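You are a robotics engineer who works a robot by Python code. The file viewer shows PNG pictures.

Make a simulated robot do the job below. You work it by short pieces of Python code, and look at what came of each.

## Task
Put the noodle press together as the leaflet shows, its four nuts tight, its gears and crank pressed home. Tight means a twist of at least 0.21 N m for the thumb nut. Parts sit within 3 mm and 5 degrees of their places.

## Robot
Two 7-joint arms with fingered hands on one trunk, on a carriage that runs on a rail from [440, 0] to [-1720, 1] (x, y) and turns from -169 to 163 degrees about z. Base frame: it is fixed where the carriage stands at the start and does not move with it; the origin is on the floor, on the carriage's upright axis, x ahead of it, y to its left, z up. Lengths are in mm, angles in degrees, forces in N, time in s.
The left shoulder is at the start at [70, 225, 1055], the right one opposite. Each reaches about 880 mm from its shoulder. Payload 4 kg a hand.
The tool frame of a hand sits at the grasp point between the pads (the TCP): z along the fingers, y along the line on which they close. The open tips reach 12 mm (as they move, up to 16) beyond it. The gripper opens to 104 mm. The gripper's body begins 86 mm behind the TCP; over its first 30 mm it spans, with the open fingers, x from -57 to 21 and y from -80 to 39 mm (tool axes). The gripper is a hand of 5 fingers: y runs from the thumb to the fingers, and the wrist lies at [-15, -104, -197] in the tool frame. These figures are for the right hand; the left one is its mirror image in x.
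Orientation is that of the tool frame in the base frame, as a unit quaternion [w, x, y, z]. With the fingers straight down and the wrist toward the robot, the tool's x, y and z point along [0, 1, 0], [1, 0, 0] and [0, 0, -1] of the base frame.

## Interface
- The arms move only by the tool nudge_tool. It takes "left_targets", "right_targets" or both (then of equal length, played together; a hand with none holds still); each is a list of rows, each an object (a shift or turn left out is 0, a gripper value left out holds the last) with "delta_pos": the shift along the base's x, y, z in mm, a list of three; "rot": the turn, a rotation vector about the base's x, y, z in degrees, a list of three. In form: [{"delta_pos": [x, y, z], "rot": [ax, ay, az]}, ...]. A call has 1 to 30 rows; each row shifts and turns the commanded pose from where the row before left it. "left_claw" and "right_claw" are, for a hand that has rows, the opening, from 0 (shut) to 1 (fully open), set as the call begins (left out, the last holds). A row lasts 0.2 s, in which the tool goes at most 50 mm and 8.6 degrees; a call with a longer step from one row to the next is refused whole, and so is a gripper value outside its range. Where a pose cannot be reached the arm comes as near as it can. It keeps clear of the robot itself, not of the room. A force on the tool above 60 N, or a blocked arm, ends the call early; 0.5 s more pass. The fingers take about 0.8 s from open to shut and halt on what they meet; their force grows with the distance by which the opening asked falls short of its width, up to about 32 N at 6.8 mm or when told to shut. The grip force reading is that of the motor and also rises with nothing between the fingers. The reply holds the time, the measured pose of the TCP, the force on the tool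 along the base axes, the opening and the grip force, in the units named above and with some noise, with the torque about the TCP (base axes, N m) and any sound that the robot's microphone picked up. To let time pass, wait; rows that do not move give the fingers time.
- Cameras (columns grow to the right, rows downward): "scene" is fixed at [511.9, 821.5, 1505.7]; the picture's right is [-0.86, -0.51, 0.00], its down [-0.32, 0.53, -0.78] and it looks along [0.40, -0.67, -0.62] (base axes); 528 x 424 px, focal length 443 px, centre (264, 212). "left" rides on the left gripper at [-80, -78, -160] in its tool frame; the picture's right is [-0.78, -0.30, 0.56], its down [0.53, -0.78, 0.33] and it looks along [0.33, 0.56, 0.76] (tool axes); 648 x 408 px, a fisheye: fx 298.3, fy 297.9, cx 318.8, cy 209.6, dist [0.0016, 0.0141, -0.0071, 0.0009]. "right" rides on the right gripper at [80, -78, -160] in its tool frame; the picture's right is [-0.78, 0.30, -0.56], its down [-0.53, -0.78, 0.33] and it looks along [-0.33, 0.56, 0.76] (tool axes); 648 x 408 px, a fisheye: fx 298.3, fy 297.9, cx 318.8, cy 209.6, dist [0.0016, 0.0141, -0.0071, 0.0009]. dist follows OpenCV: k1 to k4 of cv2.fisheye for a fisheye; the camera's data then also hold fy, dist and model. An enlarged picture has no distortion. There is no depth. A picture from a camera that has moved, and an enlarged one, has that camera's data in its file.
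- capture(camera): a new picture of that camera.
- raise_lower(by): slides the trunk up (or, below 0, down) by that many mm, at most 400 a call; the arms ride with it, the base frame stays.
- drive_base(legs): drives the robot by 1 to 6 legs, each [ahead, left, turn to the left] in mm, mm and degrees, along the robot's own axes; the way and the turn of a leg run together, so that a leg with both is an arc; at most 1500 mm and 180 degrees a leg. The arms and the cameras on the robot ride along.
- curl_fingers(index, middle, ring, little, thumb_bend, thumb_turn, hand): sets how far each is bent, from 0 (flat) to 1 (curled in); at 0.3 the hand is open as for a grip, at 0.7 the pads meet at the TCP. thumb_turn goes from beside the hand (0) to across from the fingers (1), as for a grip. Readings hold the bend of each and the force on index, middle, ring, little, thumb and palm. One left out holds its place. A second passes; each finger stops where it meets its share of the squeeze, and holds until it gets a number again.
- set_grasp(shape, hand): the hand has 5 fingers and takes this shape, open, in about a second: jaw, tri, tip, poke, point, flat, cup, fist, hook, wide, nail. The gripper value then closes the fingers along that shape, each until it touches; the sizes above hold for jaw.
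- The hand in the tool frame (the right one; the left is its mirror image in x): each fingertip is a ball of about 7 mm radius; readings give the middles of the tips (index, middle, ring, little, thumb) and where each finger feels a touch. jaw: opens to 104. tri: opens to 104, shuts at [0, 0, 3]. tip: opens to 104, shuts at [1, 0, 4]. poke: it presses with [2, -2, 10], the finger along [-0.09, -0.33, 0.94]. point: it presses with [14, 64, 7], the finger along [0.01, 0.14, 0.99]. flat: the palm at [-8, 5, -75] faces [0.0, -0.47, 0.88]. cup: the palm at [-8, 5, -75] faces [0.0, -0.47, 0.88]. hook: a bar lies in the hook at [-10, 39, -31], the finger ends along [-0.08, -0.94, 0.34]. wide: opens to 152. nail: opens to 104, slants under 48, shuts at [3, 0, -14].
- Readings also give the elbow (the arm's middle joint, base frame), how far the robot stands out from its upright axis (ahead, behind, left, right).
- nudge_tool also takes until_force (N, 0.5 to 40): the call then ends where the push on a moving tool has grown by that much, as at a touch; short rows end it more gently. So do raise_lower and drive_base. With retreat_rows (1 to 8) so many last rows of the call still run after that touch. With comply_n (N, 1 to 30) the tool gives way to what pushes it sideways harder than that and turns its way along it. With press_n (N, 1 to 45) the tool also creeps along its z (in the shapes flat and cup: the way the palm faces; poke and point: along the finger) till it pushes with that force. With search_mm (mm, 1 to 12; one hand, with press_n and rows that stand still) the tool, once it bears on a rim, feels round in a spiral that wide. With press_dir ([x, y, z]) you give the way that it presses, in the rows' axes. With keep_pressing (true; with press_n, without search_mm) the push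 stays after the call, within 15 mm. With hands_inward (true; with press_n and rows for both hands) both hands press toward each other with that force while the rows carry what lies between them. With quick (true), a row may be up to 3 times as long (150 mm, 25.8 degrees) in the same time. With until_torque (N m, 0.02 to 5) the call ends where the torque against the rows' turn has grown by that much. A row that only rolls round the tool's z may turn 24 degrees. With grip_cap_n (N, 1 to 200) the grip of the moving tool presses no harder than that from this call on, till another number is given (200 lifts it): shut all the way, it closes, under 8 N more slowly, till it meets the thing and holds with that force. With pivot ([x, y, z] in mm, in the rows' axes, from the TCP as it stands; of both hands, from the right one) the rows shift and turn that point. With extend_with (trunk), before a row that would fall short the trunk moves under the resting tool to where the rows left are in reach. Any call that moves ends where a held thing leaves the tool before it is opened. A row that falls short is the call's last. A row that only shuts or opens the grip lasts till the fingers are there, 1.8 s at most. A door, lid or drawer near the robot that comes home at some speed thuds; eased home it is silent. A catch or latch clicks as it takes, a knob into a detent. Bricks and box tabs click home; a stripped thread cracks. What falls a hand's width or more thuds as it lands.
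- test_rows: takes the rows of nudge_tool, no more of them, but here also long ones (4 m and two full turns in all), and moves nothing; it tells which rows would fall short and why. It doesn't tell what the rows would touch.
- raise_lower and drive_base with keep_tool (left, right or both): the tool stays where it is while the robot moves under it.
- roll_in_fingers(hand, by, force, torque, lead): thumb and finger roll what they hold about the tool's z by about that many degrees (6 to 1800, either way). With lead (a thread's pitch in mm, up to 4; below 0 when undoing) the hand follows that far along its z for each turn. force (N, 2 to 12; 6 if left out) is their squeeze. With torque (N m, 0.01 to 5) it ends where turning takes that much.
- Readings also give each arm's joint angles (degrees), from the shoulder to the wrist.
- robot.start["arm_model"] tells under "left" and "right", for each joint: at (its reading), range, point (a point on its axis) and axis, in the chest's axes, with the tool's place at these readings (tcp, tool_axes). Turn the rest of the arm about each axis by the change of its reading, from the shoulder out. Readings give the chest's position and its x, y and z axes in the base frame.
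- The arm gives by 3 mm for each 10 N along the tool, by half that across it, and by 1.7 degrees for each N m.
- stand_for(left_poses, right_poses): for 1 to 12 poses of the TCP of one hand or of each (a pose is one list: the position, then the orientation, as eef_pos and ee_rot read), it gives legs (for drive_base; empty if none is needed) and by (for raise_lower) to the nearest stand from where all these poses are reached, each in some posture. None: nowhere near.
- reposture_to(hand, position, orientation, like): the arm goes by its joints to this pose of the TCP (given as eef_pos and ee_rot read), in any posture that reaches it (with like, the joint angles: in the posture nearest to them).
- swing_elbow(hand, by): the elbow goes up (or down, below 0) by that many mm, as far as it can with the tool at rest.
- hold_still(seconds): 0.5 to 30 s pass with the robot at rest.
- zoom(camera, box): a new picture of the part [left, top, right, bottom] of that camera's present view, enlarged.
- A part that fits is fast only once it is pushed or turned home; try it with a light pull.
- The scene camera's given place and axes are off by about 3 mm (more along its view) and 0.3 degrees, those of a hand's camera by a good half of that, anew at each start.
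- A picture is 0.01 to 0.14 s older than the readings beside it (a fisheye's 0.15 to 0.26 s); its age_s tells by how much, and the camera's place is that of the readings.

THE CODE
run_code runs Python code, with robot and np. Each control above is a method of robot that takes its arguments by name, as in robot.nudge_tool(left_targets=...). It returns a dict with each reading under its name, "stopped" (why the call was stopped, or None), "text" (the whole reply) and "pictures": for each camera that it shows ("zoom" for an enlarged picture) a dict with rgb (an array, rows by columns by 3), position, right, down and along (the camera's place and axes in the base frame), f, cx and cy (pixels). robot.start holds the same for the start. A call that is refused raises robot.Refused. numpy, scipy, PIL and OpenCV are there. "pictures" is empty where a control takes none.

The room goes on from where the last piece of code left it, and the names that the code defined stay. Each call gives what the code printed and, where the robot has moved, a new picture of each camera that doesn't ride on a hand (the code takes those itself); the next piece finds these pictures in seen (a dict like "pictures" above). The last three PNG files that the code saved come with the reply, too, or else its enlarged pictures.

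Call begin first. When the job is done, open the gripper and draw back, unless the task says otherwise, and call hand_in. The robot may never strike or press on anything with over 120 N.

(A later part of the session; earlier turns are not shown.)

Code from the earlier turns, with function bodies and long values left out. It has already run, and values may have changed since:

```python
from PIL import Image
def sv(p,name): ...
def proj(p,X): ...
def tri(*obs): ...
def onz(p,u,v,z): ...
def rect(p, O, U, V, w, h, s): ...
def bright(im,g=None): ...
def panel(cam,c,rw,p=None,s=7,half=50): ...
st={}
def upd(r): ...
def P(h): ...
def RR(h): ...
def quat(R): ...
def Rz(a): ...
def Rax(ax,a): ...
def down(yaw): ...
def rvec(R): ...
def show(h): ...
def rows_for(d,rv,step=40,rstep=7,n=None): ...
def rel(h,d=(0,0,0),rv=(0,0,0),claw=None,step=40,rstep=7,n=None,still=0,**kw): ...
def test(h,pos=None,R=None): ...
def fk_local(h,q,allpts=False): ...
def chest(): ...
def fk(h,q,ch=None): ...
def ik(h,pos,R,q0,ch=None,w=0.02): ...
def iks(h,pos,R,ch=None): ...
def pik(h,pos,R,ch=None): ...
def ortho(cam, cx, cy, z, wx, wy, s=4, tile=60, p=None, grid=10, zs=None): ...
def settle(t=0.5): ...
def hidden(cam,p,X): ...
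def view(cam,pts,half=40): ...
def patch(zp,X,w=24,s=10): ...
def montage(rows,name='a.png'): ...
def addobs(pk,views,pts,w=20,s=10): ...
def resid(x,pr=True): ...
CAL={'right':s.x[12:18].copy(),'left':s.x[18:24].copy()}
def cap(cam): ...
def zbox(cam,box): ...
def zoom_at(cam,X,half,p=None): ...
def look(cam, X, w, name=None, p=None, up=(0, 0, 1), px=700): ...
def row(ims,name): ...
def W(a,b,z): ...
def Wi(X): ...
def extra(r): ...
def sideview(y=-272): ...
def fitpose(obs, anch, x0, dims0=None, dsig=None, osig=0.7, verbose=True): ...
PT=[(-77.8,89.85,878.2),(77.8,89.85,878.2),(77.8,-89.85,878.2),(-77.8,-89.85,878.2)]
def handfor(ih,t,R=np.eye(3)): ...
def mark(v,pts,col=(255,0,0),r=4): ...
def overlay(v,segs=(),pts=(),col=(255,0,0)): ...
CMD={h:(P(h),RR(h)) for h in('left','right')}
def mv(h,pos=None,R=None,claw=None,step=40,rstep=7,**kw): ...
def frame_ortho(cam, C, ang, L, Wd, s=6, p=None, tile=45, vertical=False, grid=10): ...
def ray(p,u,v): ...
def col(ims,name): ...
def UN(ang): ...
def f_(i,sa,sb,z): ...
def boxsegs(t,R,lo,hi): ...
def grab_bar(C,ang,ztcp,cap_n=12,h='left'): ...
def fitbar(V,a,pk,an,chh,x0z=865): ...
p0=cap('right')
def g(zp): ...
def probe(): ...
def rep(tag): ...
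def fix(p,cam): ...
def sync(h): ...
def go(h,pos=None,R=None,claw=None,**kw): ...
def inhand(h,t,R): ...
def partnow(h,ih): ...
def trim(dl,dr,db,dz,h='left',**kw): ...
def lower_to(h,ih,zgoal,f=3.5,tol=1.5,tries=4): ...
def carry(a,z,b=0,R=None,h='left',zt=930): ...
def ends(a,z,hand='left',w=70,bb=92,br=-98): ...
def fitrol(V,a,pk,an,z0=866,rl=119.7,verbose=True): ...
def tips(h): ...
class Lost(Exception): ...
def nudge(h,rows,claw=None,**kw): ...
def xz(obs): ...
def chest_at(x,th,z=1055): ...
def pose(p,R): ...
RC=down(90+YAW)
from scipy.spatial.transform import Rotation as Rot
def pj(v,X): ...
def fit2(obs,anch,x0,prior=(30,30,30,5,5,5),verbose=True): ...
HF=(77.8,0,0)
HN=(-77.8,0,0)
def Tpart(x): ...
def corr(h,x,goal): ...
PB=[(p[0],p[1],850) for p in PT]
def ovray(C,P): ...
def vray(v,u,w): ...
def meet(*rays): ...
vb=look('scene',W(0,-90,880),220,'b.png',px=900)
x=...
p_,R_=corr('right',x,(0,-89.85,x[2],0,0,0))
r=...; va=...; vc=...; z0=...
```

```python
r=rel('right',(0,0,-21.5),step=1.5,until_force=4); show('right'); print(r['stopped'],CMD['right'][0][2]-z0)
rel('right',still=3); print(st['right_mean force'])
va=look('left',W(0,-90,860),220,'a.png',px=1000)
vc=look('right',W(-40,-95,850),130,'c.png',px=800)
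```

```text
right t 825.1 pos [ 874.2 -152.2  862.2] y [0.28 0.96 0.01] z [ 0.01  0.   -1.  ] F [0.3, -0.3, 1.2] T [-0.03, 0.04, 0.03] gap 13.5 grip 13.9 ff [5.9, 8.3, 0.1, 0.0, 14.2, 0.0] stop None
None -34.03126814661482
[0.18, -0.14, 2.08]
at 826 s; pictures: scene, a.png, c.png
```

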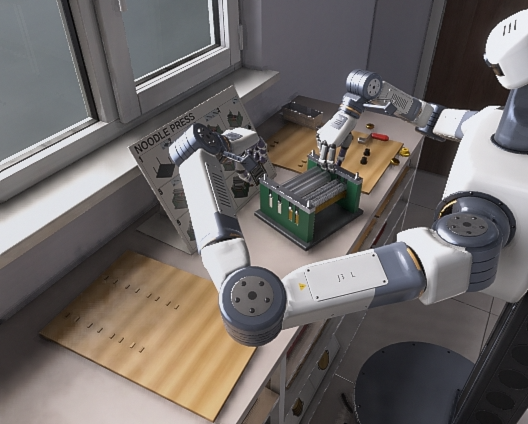

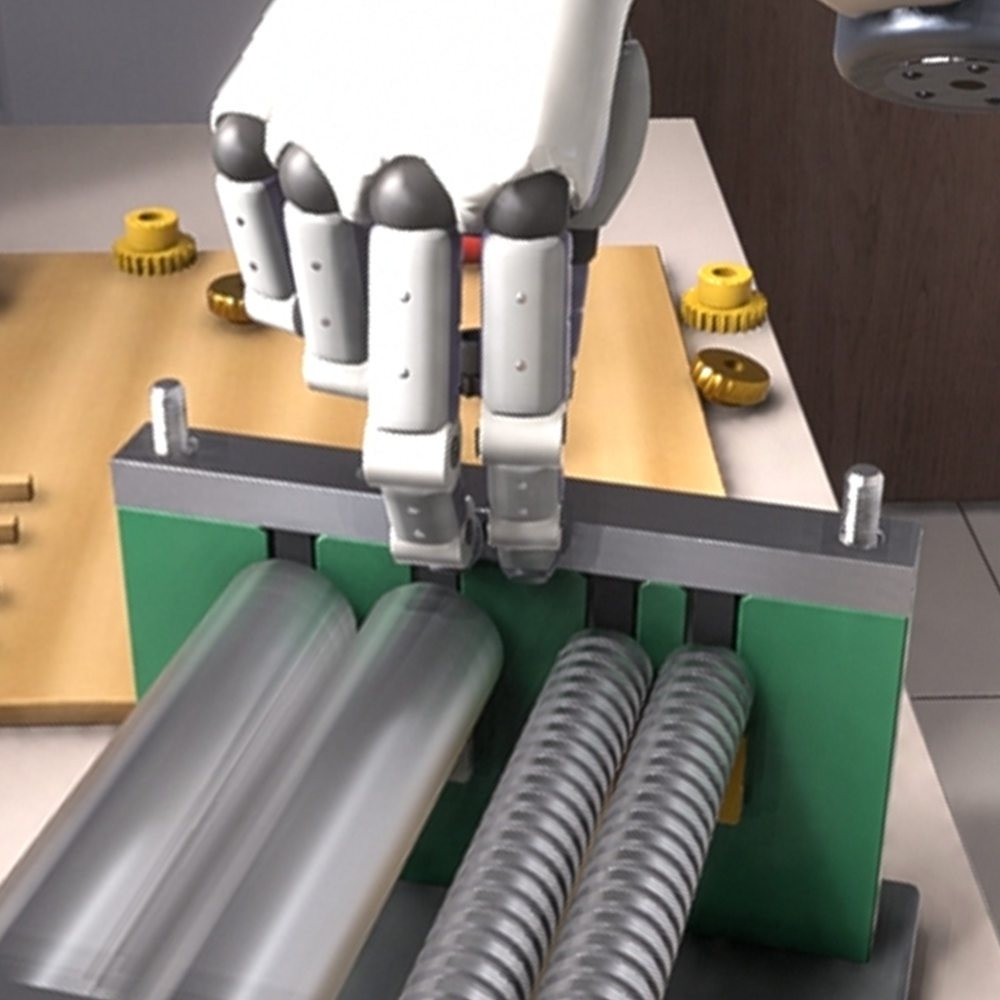

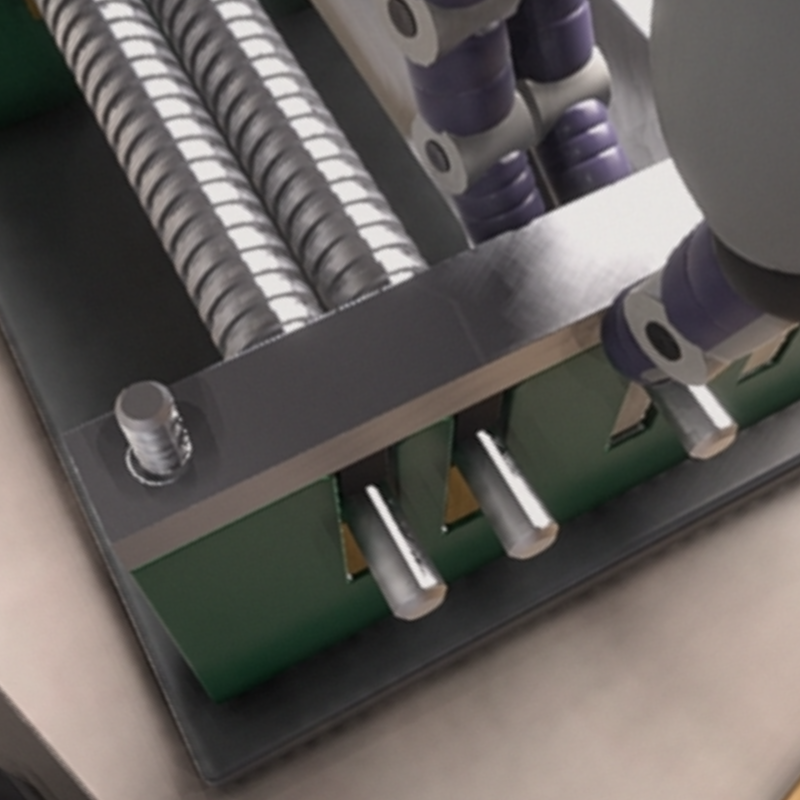

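```python
rel('right',(0,0,1),still=1)
rel('right',still=4,claw=0.34); show('right')
rel('right',(0,0,70),step=15)
go('right',(900,-330,900),down(40)); show('right')
r=robot.set_grasp(shape='tip',hand='right'); upd(r); print(st['right_fingertips'])
pl=cap('left'); sv(pl,'a.png')
pr=cap('right'); sv(pr,'b.png')
v1=look('left',(845,-262,760),70); v2=look('scene',(962,-508,760),70); v3=look('scene',(780,-443,755),70); v4=look('right',(845,-262,760),70)
ims=[Image.fromarray(np.asarray(v['rgb'])).resize((500,500)) for v in (v1,v2,v3,v4)]
M=Image.new('RGB',(1000,1000))
for i,im in enumerate(ims): M.paste(im,((i%2)*500,(i//2)*500))
M.save('c.png')
```

```text
right t 828.3 pos [ 874.1 -152.3  862.2] y [0.28 0.96 0.01] z [ 0.01  0.   -1.  ] F [-0.7, -0.4, -0.4] T [-0.01, -0.01, -0.01] gap 36.3 grip 0.0 ff [0.0, 0.0, 0.0, 0.0, 0.0, 0.1] stop None
right t 831.3 pos [ 902.  -330.2  899.6] y [0.77 0.64 0.  ] z [ 0.  0. -1.] F [0.1, 0.0, 0.5] T [-0.01, 0.01, 0.01] gap 36.3 grip 0.0 ff [0.0, 0.1, 0.0, 0.0, 0.0, 0.0] stop None
[[1.2, 59.4, 2.1], [-9.2, -3.9, -44.5], [-25.4, -6.8, -56.6], [-35.5, -8.1, -61.1], [-0.2, -59.3, 1.3]]
at 834 s; pictures: scene, a.png, b.png, c.png
```

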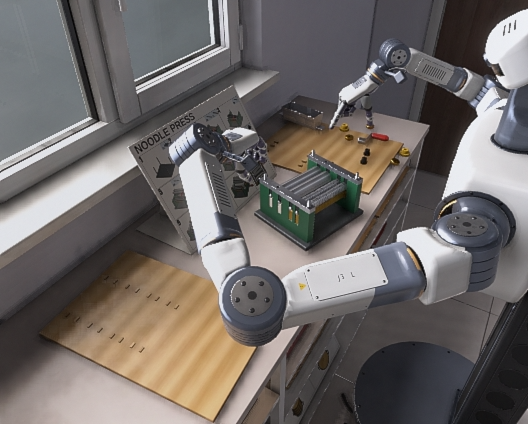

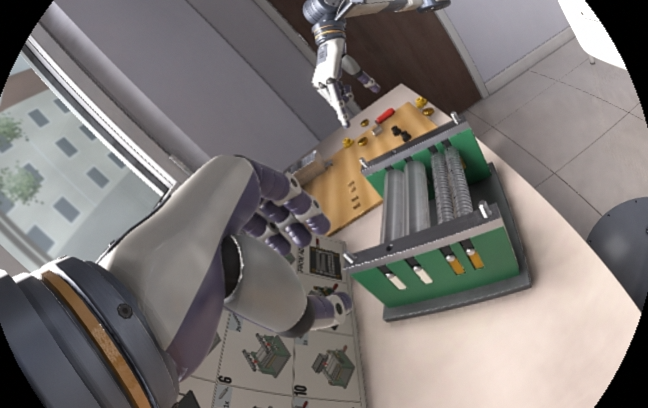

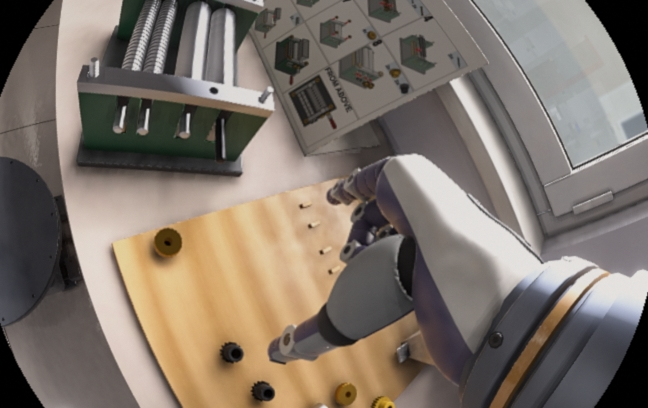

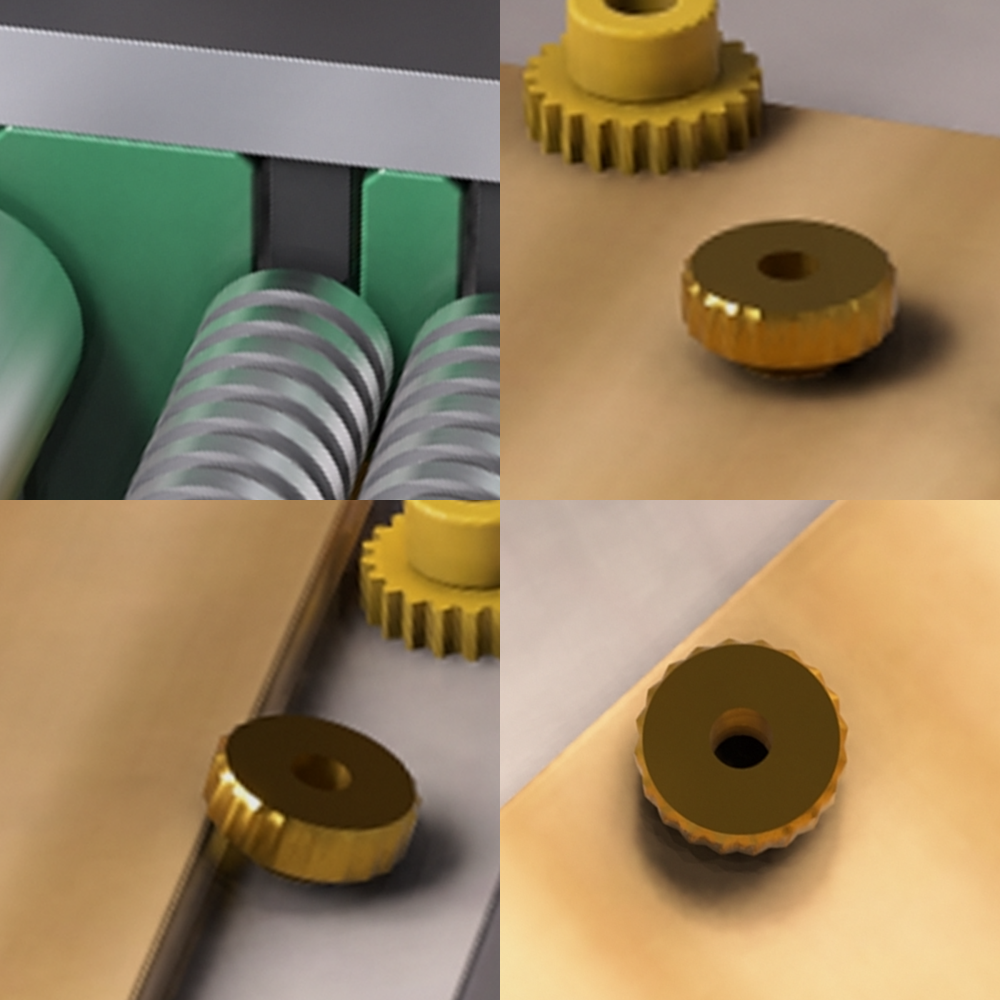

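```python
z=robot.zoom(camera='right',box=[305,5,385,85]); v=z['pictures']['zoom']
Image.fromarray(np.asarray(v['rgb'])).rotate(200,resample=Image.BICUBIC).resize((900,900),Image.LANCZOS).save('a.png')
z=robot.zoom(camera='scene',box=[165,110,265,210]); v=z['pictures']['zoom']; sv(v,'b.png')
vr=look('right',(845,-262,760),60,'c.png',px=600)
```

```text
at 837 s; pictures: a.png, b.png, c.png
```

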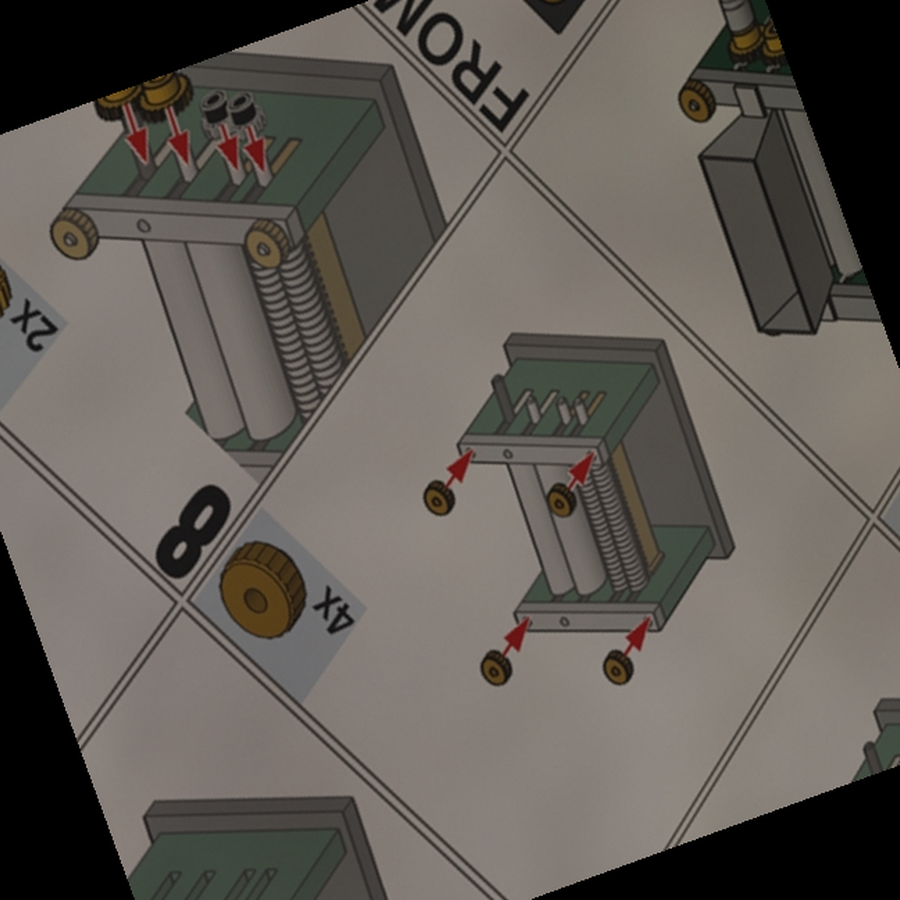

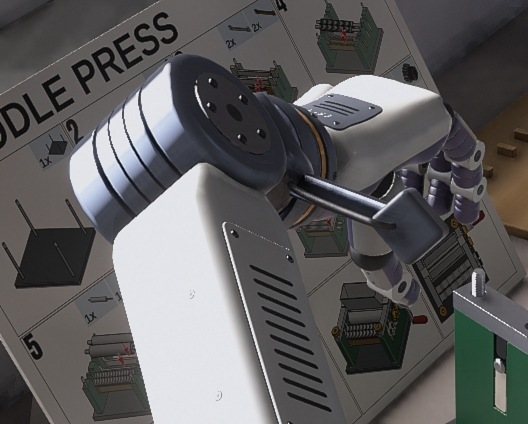

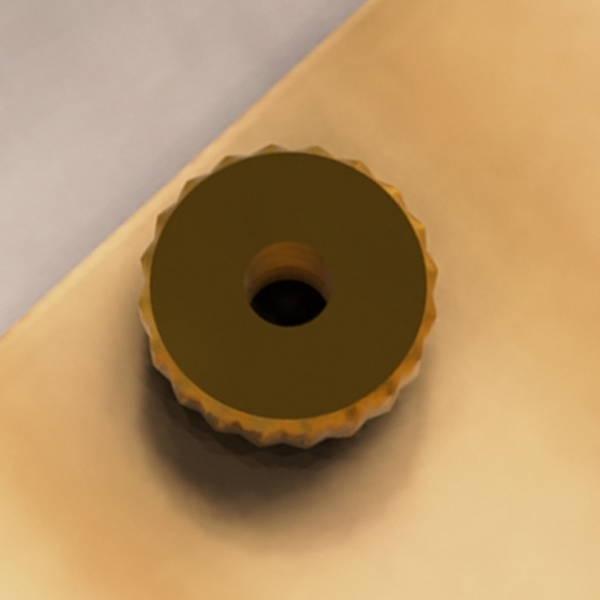

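```python
def yawrange(h,p,ys=range(-120,150,15)):
    out=[]
    for y in ys:
        s=iks(h,np.array(p,float),down(y))
        out.append((y,len(s)))
    return out
for i in range(4):
    print(i,W(*PT[i]).round(1),[y for y,n in yawrange('right',W(PT[i][0],PT[i][1],890)) if n])
go('right',(845,-262,900),down(-10),claw=0.45)
go('right',(845,-262,800),down(-10)); show('right'); print(st['right_fingertips'],st['right_joint angles'],st['right_elbow'])
im,zs=ortho('right',845,-262,766,70,70,s=10); im.save('a.png'); print(zs[0]['position'],CMD['right'][0]+CMD['right'][1]@np.array([80,-78,-160]))
sv(cap('right'),'b.png')
```

```text
0 [853.1  42.  878.2] [-120, -105, -90, -75, -60, -45, -30, -15, 0, 15, 30, 45, 60, 75, 90, 105, 120, 135]
1 [1001.6   -4.4  878.2] [-120, -105, -90, -75, -60, -45, -30, -15, 0, 15, 30, 45, 60, 75, 90, 105, 120, 135]
2 [ 948.  -175.9  878.2] [-120, -105, -90, -75, -60, -45, -30, -15, 0, 15, 30, 45, 60, 75, 90, 105, 120, 135]
3 [ 799.5 -129.5  878.2] [-120, -105, -90, -75, -60, -45, -30, 60, 75, 90, 105, 120, 135]
  >> right hand out of reach, approached as far as the arm can: row 1 (row 1: joint 4 at its end (1 is at the shoulder); short by 23.0 mm and 0.0 degrees)
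right t 842.1 pos [ 846.2 -262.2  890.2] y [ 0.98 -0.17 -0.  ] z [-0. -0. -1.] F [0.8, 0.6, -0.2] T [-0.02, -0.03, 0.0] gap 46.1 grip 0.2 ff [0.0, 0.0, 0.1, 0.0, 0.1, 0.0] stop None
[[-0.2, 30.4, 4.1], [-8.8, -4.1, -47.6], [-25.3, -7.3, -55.2], [-36.6, -8.0, -62.5], [-0.1, -31.1, 3.2]] [52.7, 66.2, -33.4, 144.0, 61.1, -105.0, 69.5] [637.9, -530.1, 954.9]
[ 784.1 -170.7 1049.3] [ 783.49 -169.69 1050.18]
at 842 s; pictures: scene, a.png, b.png
```

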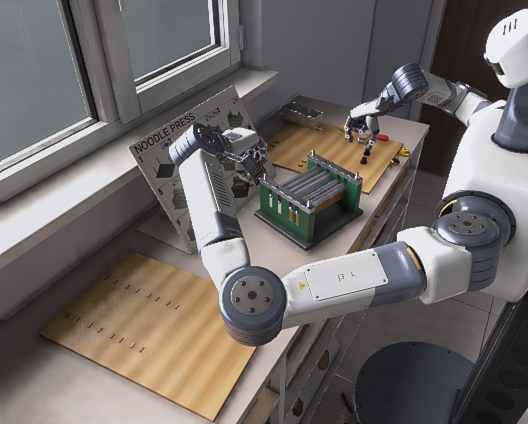

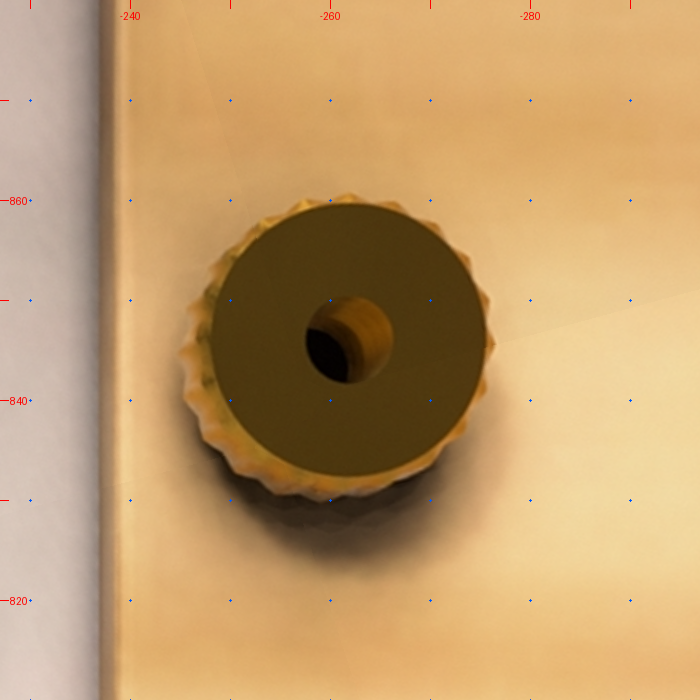

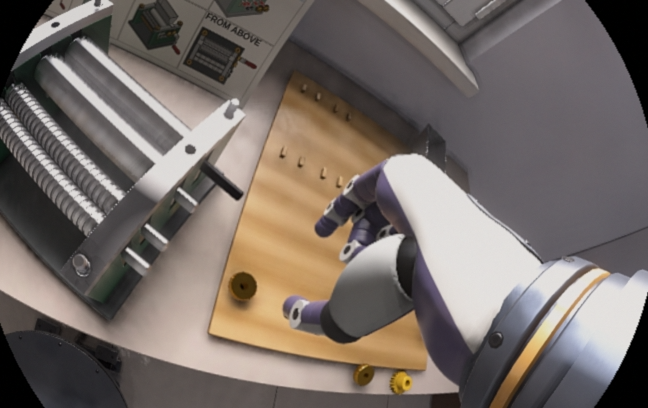

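```python
r=robot.drive_base(legs=[[-130,0,0]],keep_tool='both'); upd(r); print(r['stopped'],st['robot x, y, heading'],r['text'][-60:])
settle(0.5); sync('left'); sync('right'); show('left'); show('right')
for i in range(4):
    print(i,W(*PT[i]).round(1),[y for y,n in yawrange('right',W(PT[i][0],PT[i][1],890)) if n])
go('right',(846,-262,800),down(-10)); show('right'); print(st['right_fingertips'],st['right_joint angles'],st['right_elbow'])
im,zs=ortho('right',845,-262,766,70,70,s=10); im.save('a.png'); print(zs[0]['position'],CMD['right'][0]+CMD['right'][1]@np.array([80,-78,-160]))
sv(cap('right'),'b.png')
```

```text
None [307.6, -2.8, 0.2] 2, 0.0005], [-0.0052, 1.0, 0.0001], [-0.0005, -0.0001, 1.0]]
left t 845.8 pos [971.   99.5 964. ] y [ 0.   -0.91  0.42] z [ 0.   -0.42 -0.91] F [-0.2, 0.7, 0.7] T [-0.01, -0.01, 0.0] gap 39.7 grip 0.1 ff [0.0, 0.1, 0.0, 0.0, 0.1, 0.0] stop None
right t 845.8 pos [ 846.4 -262.3  890.1] y [ 0.98 -0.17 -0.  ] z [-0. -0. -1.] F [0.5, 0.6, -0.6] T [0.0, 0.02, 0.02] gap 46.1 grip 0.1 ff [0.0, 0.0, 0.1, 0.0, 0.0, 0.0] stop None
0 [853.1  42.  878.2] [-120, -105, -90, -75, -60, -45, -30, -15, 0, 15, 30, 45, 60, 75, 90, 105, 120, 135]
1 [1001.6   -4.4  878.2] [-60, -45, -30, -15, 0, 15, 30, 45, 60, 75, 90]
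2 [ 948.  -175.9  878.2] [-120, -105, -90, -75, -60, -45, -30, -15, 0, 15, 30, 45, 60, 75, 90, 105, 120, 135]
3 [ 799.5 -129.5  878.2] [-120, -105, -90, -75, -60, -45, -30, -15, 0, 15, 30, 45, 60, 75, 90, 105, 120, 135]
right t 846.9 pos [ 845.  -262.   799.2] y [ 0.98 -0.17 -0.  ] z [-0. -0. -1.] F [-0.3, 0.3, -0.4] T [0.01, 0.02, 0.0] gap 46.1 grip 0.0 ff [0.0, 0.1, 0.0, 0.1, 0.0, 0.0] stop None
[[-0.2, 30.4, 4.1], [-8.8, -4.1, -47.6], [-25.3, -7.3, -55.2], [-36.6, -8.0, -62.5], [-0.1, -31.1, 3.2]] [47.6, 54.2, -44.0, 120.0, 41.1, -90.6, 57.7] [542.1, -490.8, 896.3]
[ 783.6 -170.4  959.9] [ 782.8  -169.48  959.58]
at 847 s; pictures: scene, a.png, b.png
```

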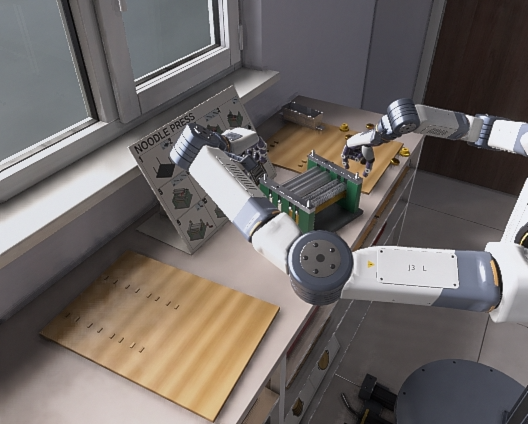

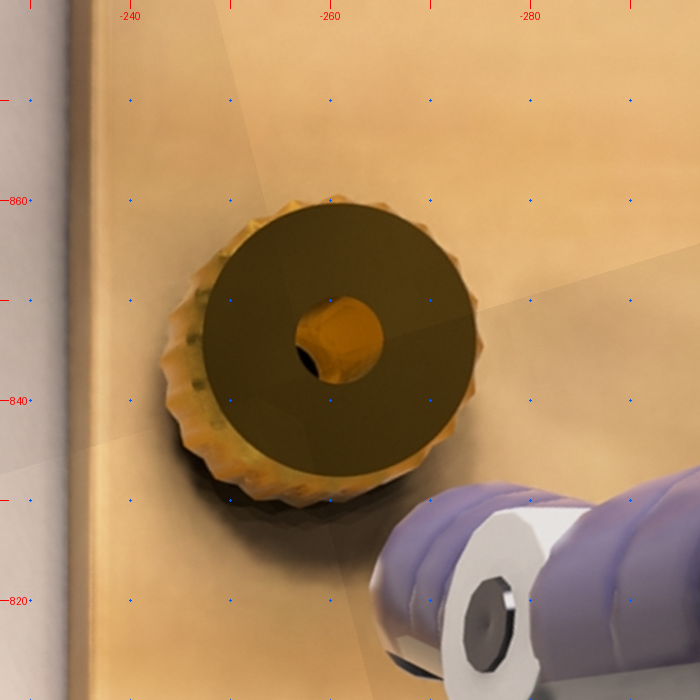

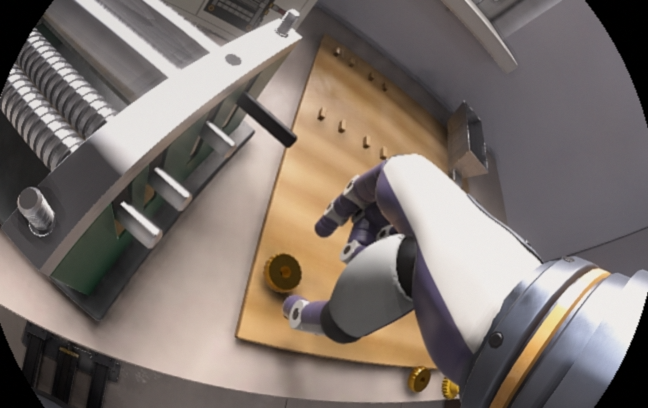

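```python
r=robot.capture(camera='right'); print([k for k in r.keys()][:12], [k for k in r['pictures']['right'].keys()])
CT={}
def calibcam(h,n=6):
    A=[];Pp=[]
    for i in range(n):
        r=robot.capture(camera=h); p=r['pictures'][h]
        if h+'_ee_rot' in r:
            q=r[h+'_ee_rot']; Rm=Rot.from_quat([q[1],q[2],q[3],q[0]]).as_matrix(); t=np.array(r[h+'_eef_pos'])
        else:
            t,Rm=CMD[h]
        A.append(Rm.T@np.array([p['right'],p['down'],p['along']]).T); Pp.append(Rm.T@(np.array(p['position'])-t))
    A=np.array(A); print(A.mean(0).T.round(4),A.std(0).max(),np.mean(Pp,0).round(2),np.std(Pp,0).round(2))
    U,_,Vt=np.linalg.svd(A.mean(0)); return U@Vt
np.set_printoptions(precision=4,suppress=True)
Ar=calibcam('right',12)
np.set_printoptions(precision=2,suppress=True)
p0=cap('right'); v=look('right',(846,-261,766),40,p=p0); print(p0['position'],v['position'])
v=look('right',(846,-261,766),40,p=p0); print(v['position'],v['along'],v['f'],v['cx'])
```

```text
['stopped', 'text', 'taken', 'pictures'] ['position', 'right', 'down', 'along', 'f', 'cx', 'cy', 'fy', 'dist', 'model', 'age_s', 'rgb']
[[-0.7766  0.2949 -0.5567]
 [-0.534  -0.7769  0.3335]
 [-0.3341  0.5563  0.7609]] 1.1102230246251565e-16 [  79.23  -77.06 -160.32] [0. 0. 0.]
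Traceback (most recent call last):
  File "code147", line 17, in <module>
    p0=cap('right'); v=look('right',(846,-261,766),40,p=p0); print(p0['position'],v['position'])
  File "code16", line 9, in cap
    def cap(cam): return fix(robot.capture(camera=cam)['pictures'][cam],cam)
                         ~~~^^^^^^^^^^^^^^^^^^^^^^^^^^^^^^^^^^^^^^^^^^^^^^^^
  File "code75", line 11, in fix
    c2=CMD[cam][0]+CMD[cam][1]@CT[cam][0];R2=CMD[cam][1]@CT[cam][1];dr=rvec(R2@Rc.T)
                               ~~^^^^^
KeyError: 'right'
at 847 s; pictures: none, as the robot has not moved
```

```python
import dis
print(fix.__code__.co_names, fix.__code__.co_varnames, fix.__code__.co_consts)
out=[]
for ins in dis.get_instructions(fix):
    if ins.opname in('RESUME','PUSH_NULL','PRECALL','CACHE','KW_NAMES'): continue
    out.append((ins.argrepr or ins.opname[:8]))
print(' '.join(out))
print([k for k in robot.start.keys()][:60])
```

```text
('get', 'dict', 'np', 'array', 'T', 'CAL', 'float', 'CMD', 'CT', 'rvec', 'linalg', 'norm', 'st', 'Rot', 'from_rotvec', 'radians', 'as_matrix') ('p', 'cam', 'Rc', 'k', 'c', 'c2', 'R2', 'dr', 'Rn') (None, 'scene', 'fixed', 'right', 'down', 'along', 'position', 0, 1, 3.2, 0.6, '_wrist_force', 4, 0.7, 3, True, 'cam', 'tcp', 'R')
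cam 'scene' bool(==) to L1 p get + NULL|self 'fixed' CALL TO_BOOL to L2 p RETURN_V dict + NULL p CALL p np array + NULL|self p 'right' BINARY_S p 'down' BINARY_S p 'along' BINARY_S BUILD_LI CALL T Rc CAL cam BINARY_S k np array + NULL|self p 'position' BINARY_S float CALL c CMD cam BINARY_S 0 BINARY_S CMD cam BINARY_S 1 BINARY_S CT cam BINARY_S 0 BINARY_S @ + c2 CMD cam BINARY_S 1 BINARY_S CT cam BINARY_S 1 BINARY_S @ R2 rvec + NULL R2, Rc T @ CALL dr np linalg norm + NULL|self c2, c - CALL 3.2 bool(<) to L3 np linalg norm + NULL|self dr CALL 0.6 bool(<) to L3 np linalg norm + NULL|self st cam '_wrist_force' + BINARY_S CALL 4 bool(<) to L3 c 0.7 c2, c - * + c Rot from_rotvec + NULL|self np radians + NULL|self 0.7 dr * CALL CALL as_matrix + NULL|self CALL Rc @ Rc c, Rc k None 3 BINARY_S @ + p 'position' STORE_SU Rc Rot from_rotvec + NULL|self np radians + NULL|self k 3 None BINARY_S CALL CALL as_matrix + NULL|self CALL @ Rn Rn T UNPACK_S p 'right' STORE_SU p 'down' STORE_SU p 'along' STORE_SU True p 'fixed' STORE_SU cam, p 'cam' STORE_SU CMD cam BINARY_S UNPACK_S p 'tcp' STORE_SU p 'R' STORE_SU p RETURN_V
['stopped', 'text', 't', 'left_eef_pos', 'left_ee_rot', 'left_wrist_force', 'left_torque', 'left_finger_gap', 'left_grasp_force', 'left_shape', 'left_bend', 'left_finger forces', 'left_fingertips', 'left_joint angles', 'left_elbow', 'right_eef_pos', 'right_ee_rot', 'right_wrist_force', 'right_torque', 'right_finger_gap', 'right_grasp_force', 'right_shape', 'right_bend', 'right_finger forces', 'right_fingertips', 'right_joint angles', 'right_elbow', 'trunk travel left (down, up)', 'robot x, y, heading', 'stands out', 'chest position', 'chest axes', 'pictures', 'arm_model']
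at 847 s; pictures: none, as the robot has not moved
```

```python
def q2R(q): return Rot.from_quat([q[1],q[2],q[3],q[0]]).as_matrix()
acc={'left':[],'right':[]}
for h in ('left','right'):
    p=robot.start['pictures'][h]; Rm=q2R(robot.start[h+'_ee_rot'])
    A=Rm.T@np.array([p['right'],p['down'],p['along']]).T; acc[h].append(A)
    print(h,(Rm.T@(np.array(p['position'])-np.array(robot.start[h+'_eef_pos']))).round(2)); print(np.array2string(A.T,precision=4))
for i in range(10):
    r=robot.hold_still(seconds=0.5); upd(r)
    for h in ('left','right'):
        p=robot.capture(camera=h)['pictures'][h]
        A=CMD[h][1].T@np.array([p['right'],p['down'],p['along']]).T
        A2=q2R(r[h+'_ee_rot']).T@np.array([p['right'],p['down'],p['along']]).T
        acc[h].append(A2)
for h in acc:
    A=np.array(acc[h]); print(h,np.array2string(A.mean(0).T,precision=4),np.array2string(A.std(0).max(),precision=4))
print(CAL)
```

```text
left [ -79.6  -78.8 -158.7]
[[-0.7769 -0.295   0.5562]
 [ 0.5333 -0.778   0.3323]
 [ 0.3347  0.5548  0.7617]]
right [  79.6  -76.7 -159.2]
[[-0.7756  0.297  -0.5571]
 [-0.5363 -0.7755  0.3331]
 [-0.333   0.5571  0.7608]]
left [[-0.7757 -0.2944  0.5582]
 [ 0.5346 -0.7766  0.3333]
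 [ 0.3354  0.557   0.7598]] 0.0007
right [[-0.7769  0.2943 -0.5567]
 [-0.5335 -0.7772  0.3337]
 [-0.3344  0.5562  0.7608]] 0.0009
{'right': array([-0.74,  0.81,  1.55,  0.08, -0.26,  0.02]), 'left': array([ 1.9 ,  0.3 , -1.23, -0.03, -0.1 , -0.  ])}
at 852 s; pictures: scene
```

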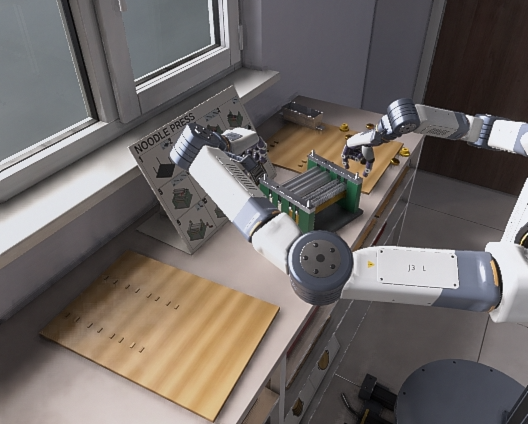

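```python
def ortho_R(A): U,_,Vt=np.linalg.svd(A); return U@Vt
Ar_=np.array(acc['right']).mean(0); Al_=np.array(acc['left']).mean(0)
CT={'right':(np.array([80.,-78,-160]),ortho_R(Ar_)),'left':(np.array([-80.,-78,-160]),ortho_R(Al_))}
import cv2
from scipy import ndimage as ndi
def oimg(cam,c,z,w,s=10,p=None):
    """single-zoom ortho picture without grid; rows run toward -x, columns toward -y"""
    p=p or cap(cam); X=np.array([c[0],c[1],z],float)
    v=look(cam,X,w*1.7,p=p,px=int(w*s*1.7))
    n=int(w*s); ii,jj=np.mgrid[0:n,0:n]
    Pw=np.stack([c[0]+w/2-(ii+0.5)/s,c[1]+w/2-(jj+0.5)/s,np.full((n,n),z)],-1)-np.array(v['position'])
    d=Pw@np.array(v['along']); u=v['cx']+v['f']*(Pw@np.array(v['right']))/d; w_=v['cy']+v['f']*(Pw@np.array(v['down']))/d
    return cv2.remap(np.asarray(v['rgb']),(u-0.5).astype(np.float32),(w_-0.5).astype(np.float32),cv2.INTER_LINEAR),v
def circ(img,c,w,s,radii,rng=6):
    g=ndi.gaussian_filter(np.log(img.astype(float)+15),(1.2,1.2,0)); n=img.shape[0]
    gy=np.gradient(g,axis=0); gx=np.gradient(g,axis=1)
    th=np.linspace(0,2*np.pi,90,endpoint=False); cs,sn=np.cos(th),np.sin(th)
    def score(ci,cj,k=1.0):
        S=0
        for r_ in radii:
            I=ci+r_*k*s*sn; J=cj+r_*k*s*cs
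            a=sum((ndi.map_coordinates(gy[...,q],[I,J],order=1)*sn+ndi.map_coordinates(gx[...,q],[I,J],order=1)*cs)**2 for q in range(3))
            S+=np.mean(np.minimum(np.sqrt(a),0.08)**0.7)
        return S
    best=max(((score(n/2+i,n/2+j),i,j) for i in np.arange(-rng*s,rng*s+1,3) for j in np.arange(-rng*s,rng*s+1,3)))
    from scipy.optimize import minimize
    o=minimize(lambda q:-score(n/2+q[0],n/2+q[1],1+q[2]/100),[best[1],best[2],0],method='Nelder-Mead',options={'initial_simplex':np.array([best[1],best[2],0])+np.vstack([np.zeros(3),np.eye(3)*1.5])})
    i,j,k=o.x
    return np.array([c[0]-(i+0.5)/s,c[1]-(j+0.5)/s]),1+k/100,(n/2+j,n/2+i)
def nutxy(cam,c,z,radii=(4.35,13.7),w=44,s=10,rng=5):
    img,v=oimg(cam,c,z,w,s); xy,k,pc=circ(img,c,w,s,radii,rng)
    im=img.copy()
    for r_ in radii: cv2.circle(im,(int(pc[0]*16),int(pc[1]*16)),int(r_*k*s*16),(255,0,0),1,cv2.LINE_AA,4)
    return xy,k,Image.fromarray(im),v
def strip(ims,name):
    M=Image.new('RGB',(sum(i.width for i in ims),max(i.height for i in ims))); o=0
    for i in ims: M.paste(i,(o,0)); o+=i.width
    M.save(name)
go('right',(846,-261.3,780),down(-10),step=10)
ims=[];res=[]
for y in (-10,-55,30):
    go('right',(846,-261.3,780),down(y)); settle(0.5)
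    xy,k,im,v=nutxy('right',(846,-261.3),766); ims.append(im); res.append((y,xy)); print(y,xy,round(k,3),v['position'])
strip(ims,'a.png')
```

```text
-10 [ 844.29 -259.02] 0.981 [ 783.18 -169.56  937.93]
-55 [ 845.43 -258.91] 0.995 [ 866.8  -152.01  938.5 ]
30 [ 842.98 -259.8 ] 0.986 [ 738.67 -231.45  938.17]
at 860 s; pictures: scene, a.png
```

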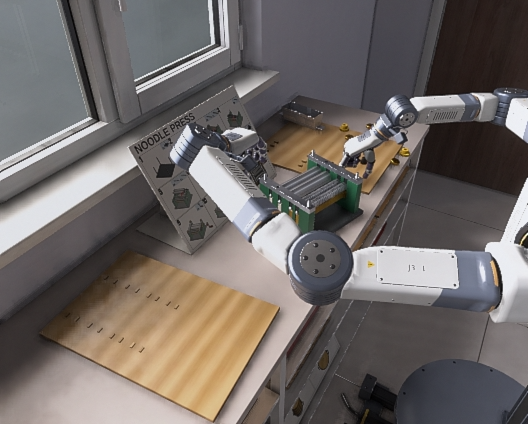

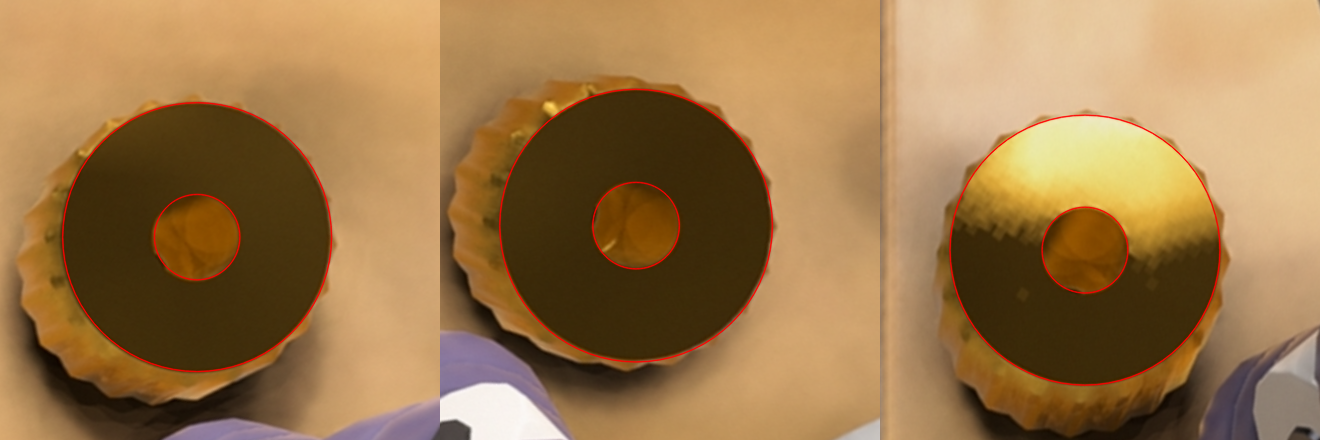

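```python
A=[];b=[]
for y,xy in res:
    Rm=down(y)[:2,:2]; A.append(np.c_[np.eye(2),Rm]); b.append(xy)
s_,*_=np.linalg.lstsq(np.vstack(A),np.concatenate(b),rcond=None); print(s_, np.vstack(A)@s_-np.concatenate(b))
u=np.array([80,-78])/111.7; print('toward cam',s_[2:]@u,'dz',s_[2:]@u*172/111.7,'lateral',s_[2:]@np.array([u[1],-u[0]]))
go('right',(s_[0],s_[1],780),down(-10))
mv('right',(s_[0],s_[1],764),down(-10),step=2,until_force=2.5); rel('right',still=2); show('right'); print(CMD['right'][0])
va=look('right',(s_[0],s_[1],762),90,'a.png',px=700)
```

```text
[ 844.76 -260.71    1.61   -0.98] [-0.21  0.07  0.08 -0.07  0.12  0.  ]
toward cam 1.8365648929005705 dz 2.828013980115471 lateral -0.4251062158108664
right t 864.7 pos [ 846.2 -260.1  763.6] y [ 0.98 -0.17  0.  ] z [ 0.  0. -1.] F [0.2, 0.0, -1.0] T [-0.02, 0.0, -0.01] gap 46.1 grip 0.0 ff [0.0, 0.0, 0.1, 0.1, 0.0, 0.1] stop None
[ 845.14 -260.55  763.9 ]
at 865 s; pictures: scene, a.png
```

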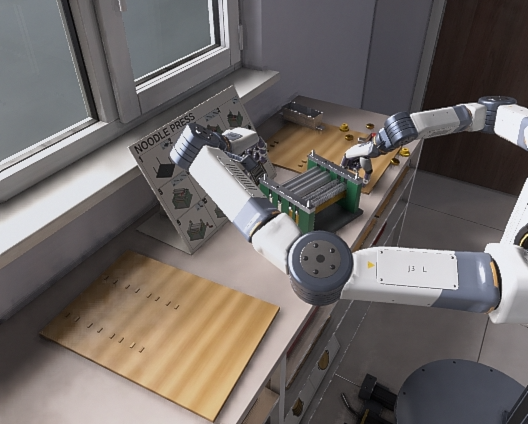

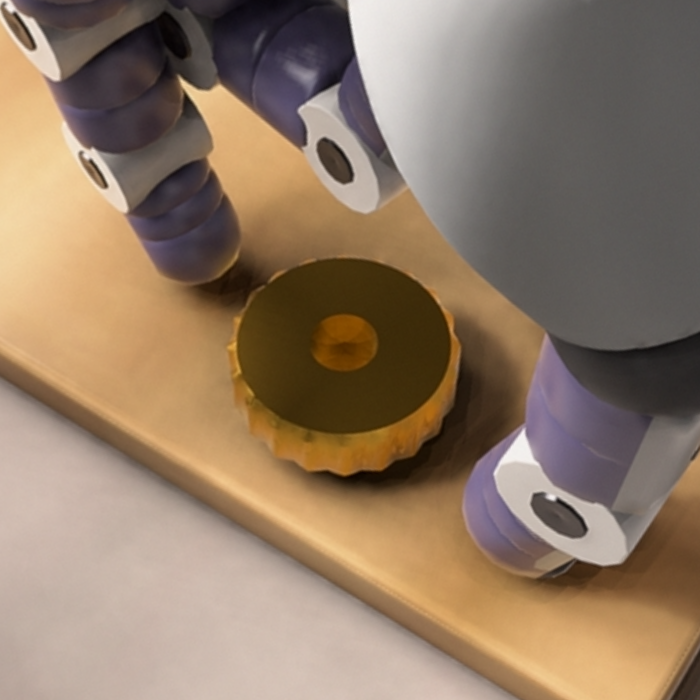

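```python
r=rel('right',(0,0,-6),step=0.7,until_force=2); show('right'); print(CMD['right'][0],r['stopped'])
rel('right',still=3); print(st['right_mean force'],st['right_finger forces'],st['right_eef_pos'],st['right_fingertips'])
va=look('right',(s_[0],s_[1],762),90,'a.png',px=700)
```

```text
>> stopped in row 7 (right hand): the force on the tool changed by as much as was asked; the commanded pose now lies on the row's line, as far along as the tool got
right t 866.5 pos [ 846.8 -260.2  762.9] y [ 0.98 -0.17  0.  ] z [ 0.  0. -1.] F [0.0, -0.5, 1.3] T [-0.01, -0.02, 0.0] gap 44.3 grip 0.1 ff [1.6, 0.1, 0.0, 0.1, 0.0, 0.0] stop stopped in row 7 (right hand): the force on the tool changed by as much as was asked; the commanded pose now lies on the row's line, as far along as the tool got
[ 845.14 -260.55  762.9 ] stopped in row 7 (right hand): the force on the tool changed by as much as was asked; the commanded pose now lies on the row's line, as far along as the tool got
[0.12, 0.13, 0.92] [0.5, 0.0, 0.1, 0.1, 0.0, 0.1] [845.3, -261.1, 762.4] [[0.1, 30.3, 3.8], [-8.8, -4.1, -47.6], [-25.3, -7.3, -55.2], [-36.6, -8.0, -62.5], [-0.1, -31.1, 3.2]]
at 868 s; pictures: scene, a.png
```

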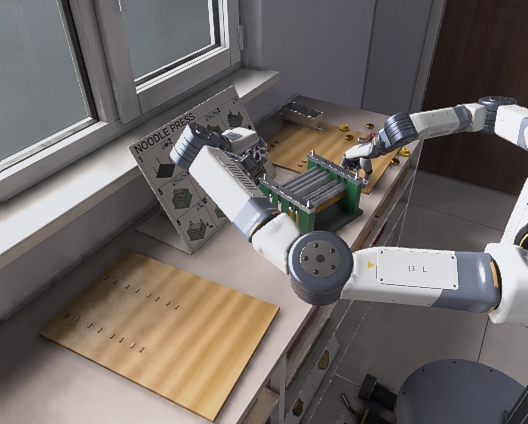

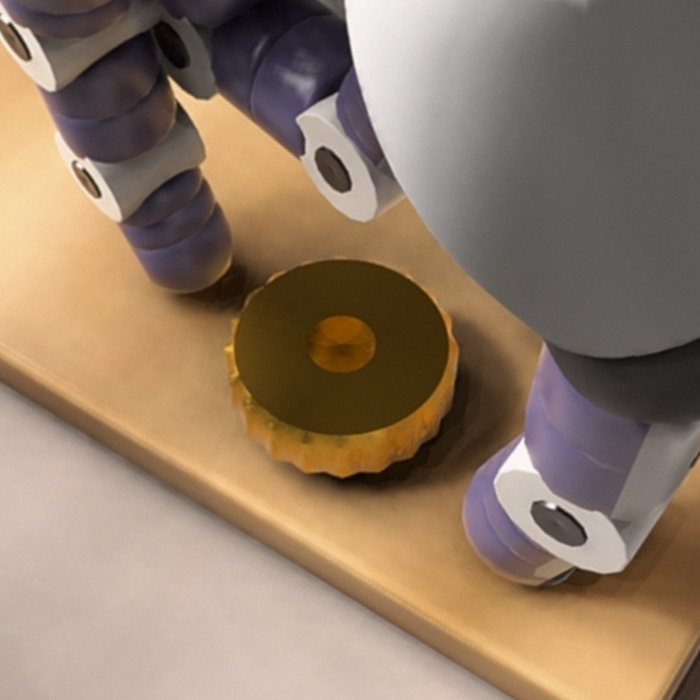

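```python
rel('right',(0,0,0.6),still=1)
r=rel('right',still=6,claw=0.0,grip_cap_n=10); show('right'); print(st['right_fingertips'])
xy0,k0,im0,v=nutxy('right',CMD['right'][0][:2],763.2); print(xy0-CMD['right'][0][:2],k0)
zg=CMD['right'][0][2]
rel('right',(0,0,16),step=4,still=1); rel('right',(0,0,30),step=10,still=2); show('right'); print(st['right_fingertips'],st['right_mean force'])
xy1,k1,im1,v=nutxy('right',CMD['right'][0][:2],763.2+CMD['right'][0][2]-zg); print(xy1-CMD['right'][0][:2],k1)
strip([im0,im1],'a.png')
```

```text
right t 870.3 pos [ 846.7 -260.2  763.1] y [ 0.98 -0.17  0.  ] z [ 0.  0. -1.] F [-0.7, 0.1, -0.5] T [-0.04, 0.02, -0.01] gap 25.7 grip 9.5 ff [8.4, 0.0, 0.0, 0.0, 8.1, 0.0] stop None
[[1.2, 18.1, 4.8], [-7.6, -4.4, -56.4], [-24.9, -5.8, -63.9], [-36.4, -6.5, -69.1], [0.3, -19.7, 2.9]]
[0.08 0.62] 1.0049886362382423
right t 872.5 pos [ 846.1 -261.   807. ] y [ 0.98 -0.17  0.  ] z [ 0.  0. -1.] F [0.7, 0.2, 0.0] T [0.02, -0.02, 0.0] gap 25.7 grip 9.7 ff [8.1, 0.1, 0.0, 0.0, 8.1, 0.0] stop None
[[1.2, 18.1, 4.8], [-7.7, -2.6, -58.9], [-25.6, -4.2, -65.6], [-37.1, -5.9, -70.9], [0.3, -19.7, 2.9]] [-0.15, 0.22, -0.15]
[ 0.3  -0.19] 1.0096012254101505
at 873 s; pictures: scene, a.png
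```

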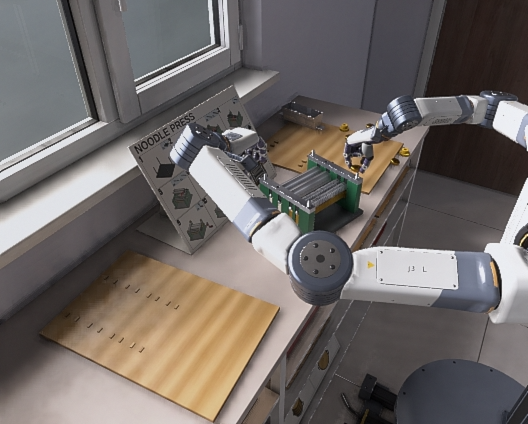

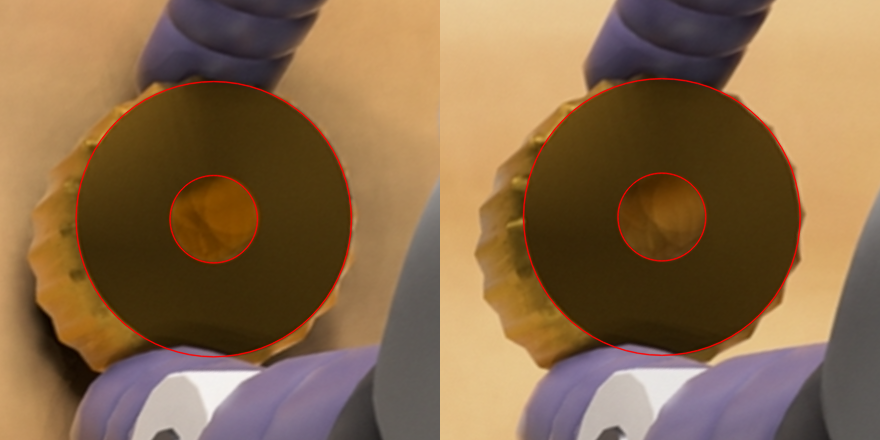

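```python
rel('right',(0,0,118),step=25)
p3w=W(*PT[3])
go('right',(p3w[0],p3w[1],928),down(-10),step=25); show('right')
ims=[];res=[]
for y in (-30,25,80):
    go('right',(p3w[0],p3w[1],928),down(y),rstep=6); settle(0.5)
    xy,k,im,v=nutxy('right',p3w[:2],878.2,radii=(2.9,),w=30,s=14,rng=3); ims.append(im); res.append((y,xy)); print(y,xy,round(k,3),st['right_joint angles'])
strip(ims,'a.png')
va=look('left',(p3w[0],p3w[1],900),90,'b.png',px=700)
```

```text
right t 876.2 pos [ 800.2 -130.1  928. ] y [ 0.98 -0.17 -0.  ] z [ 0.  0. -1.] F [-0.1, -0.2, -1.0] T [-0.03, 0.01, 0.0] gap 25.4 grip 10.5 ff [8.2, 0.1, 0.0, 0.0, 8.1, 0.1] stop None
-30 [ 798.5  -129.88] 1.038 [104.5, 35.8, -87.9, 120.4, 70.5, -107.6, 108.8]
25 [ 798.44 -129.94] 1.028 [101.6, 52.8, -84.9, 123.6, 76.0, -72.6, 49.6]
80 [ 798.42 -130.  ] 1.035 [93.8, 52.2, -78.4, 106.3, 111.8, -69.4, -25.5]
at 884 s; pictures: scene, a.png, b.png
```

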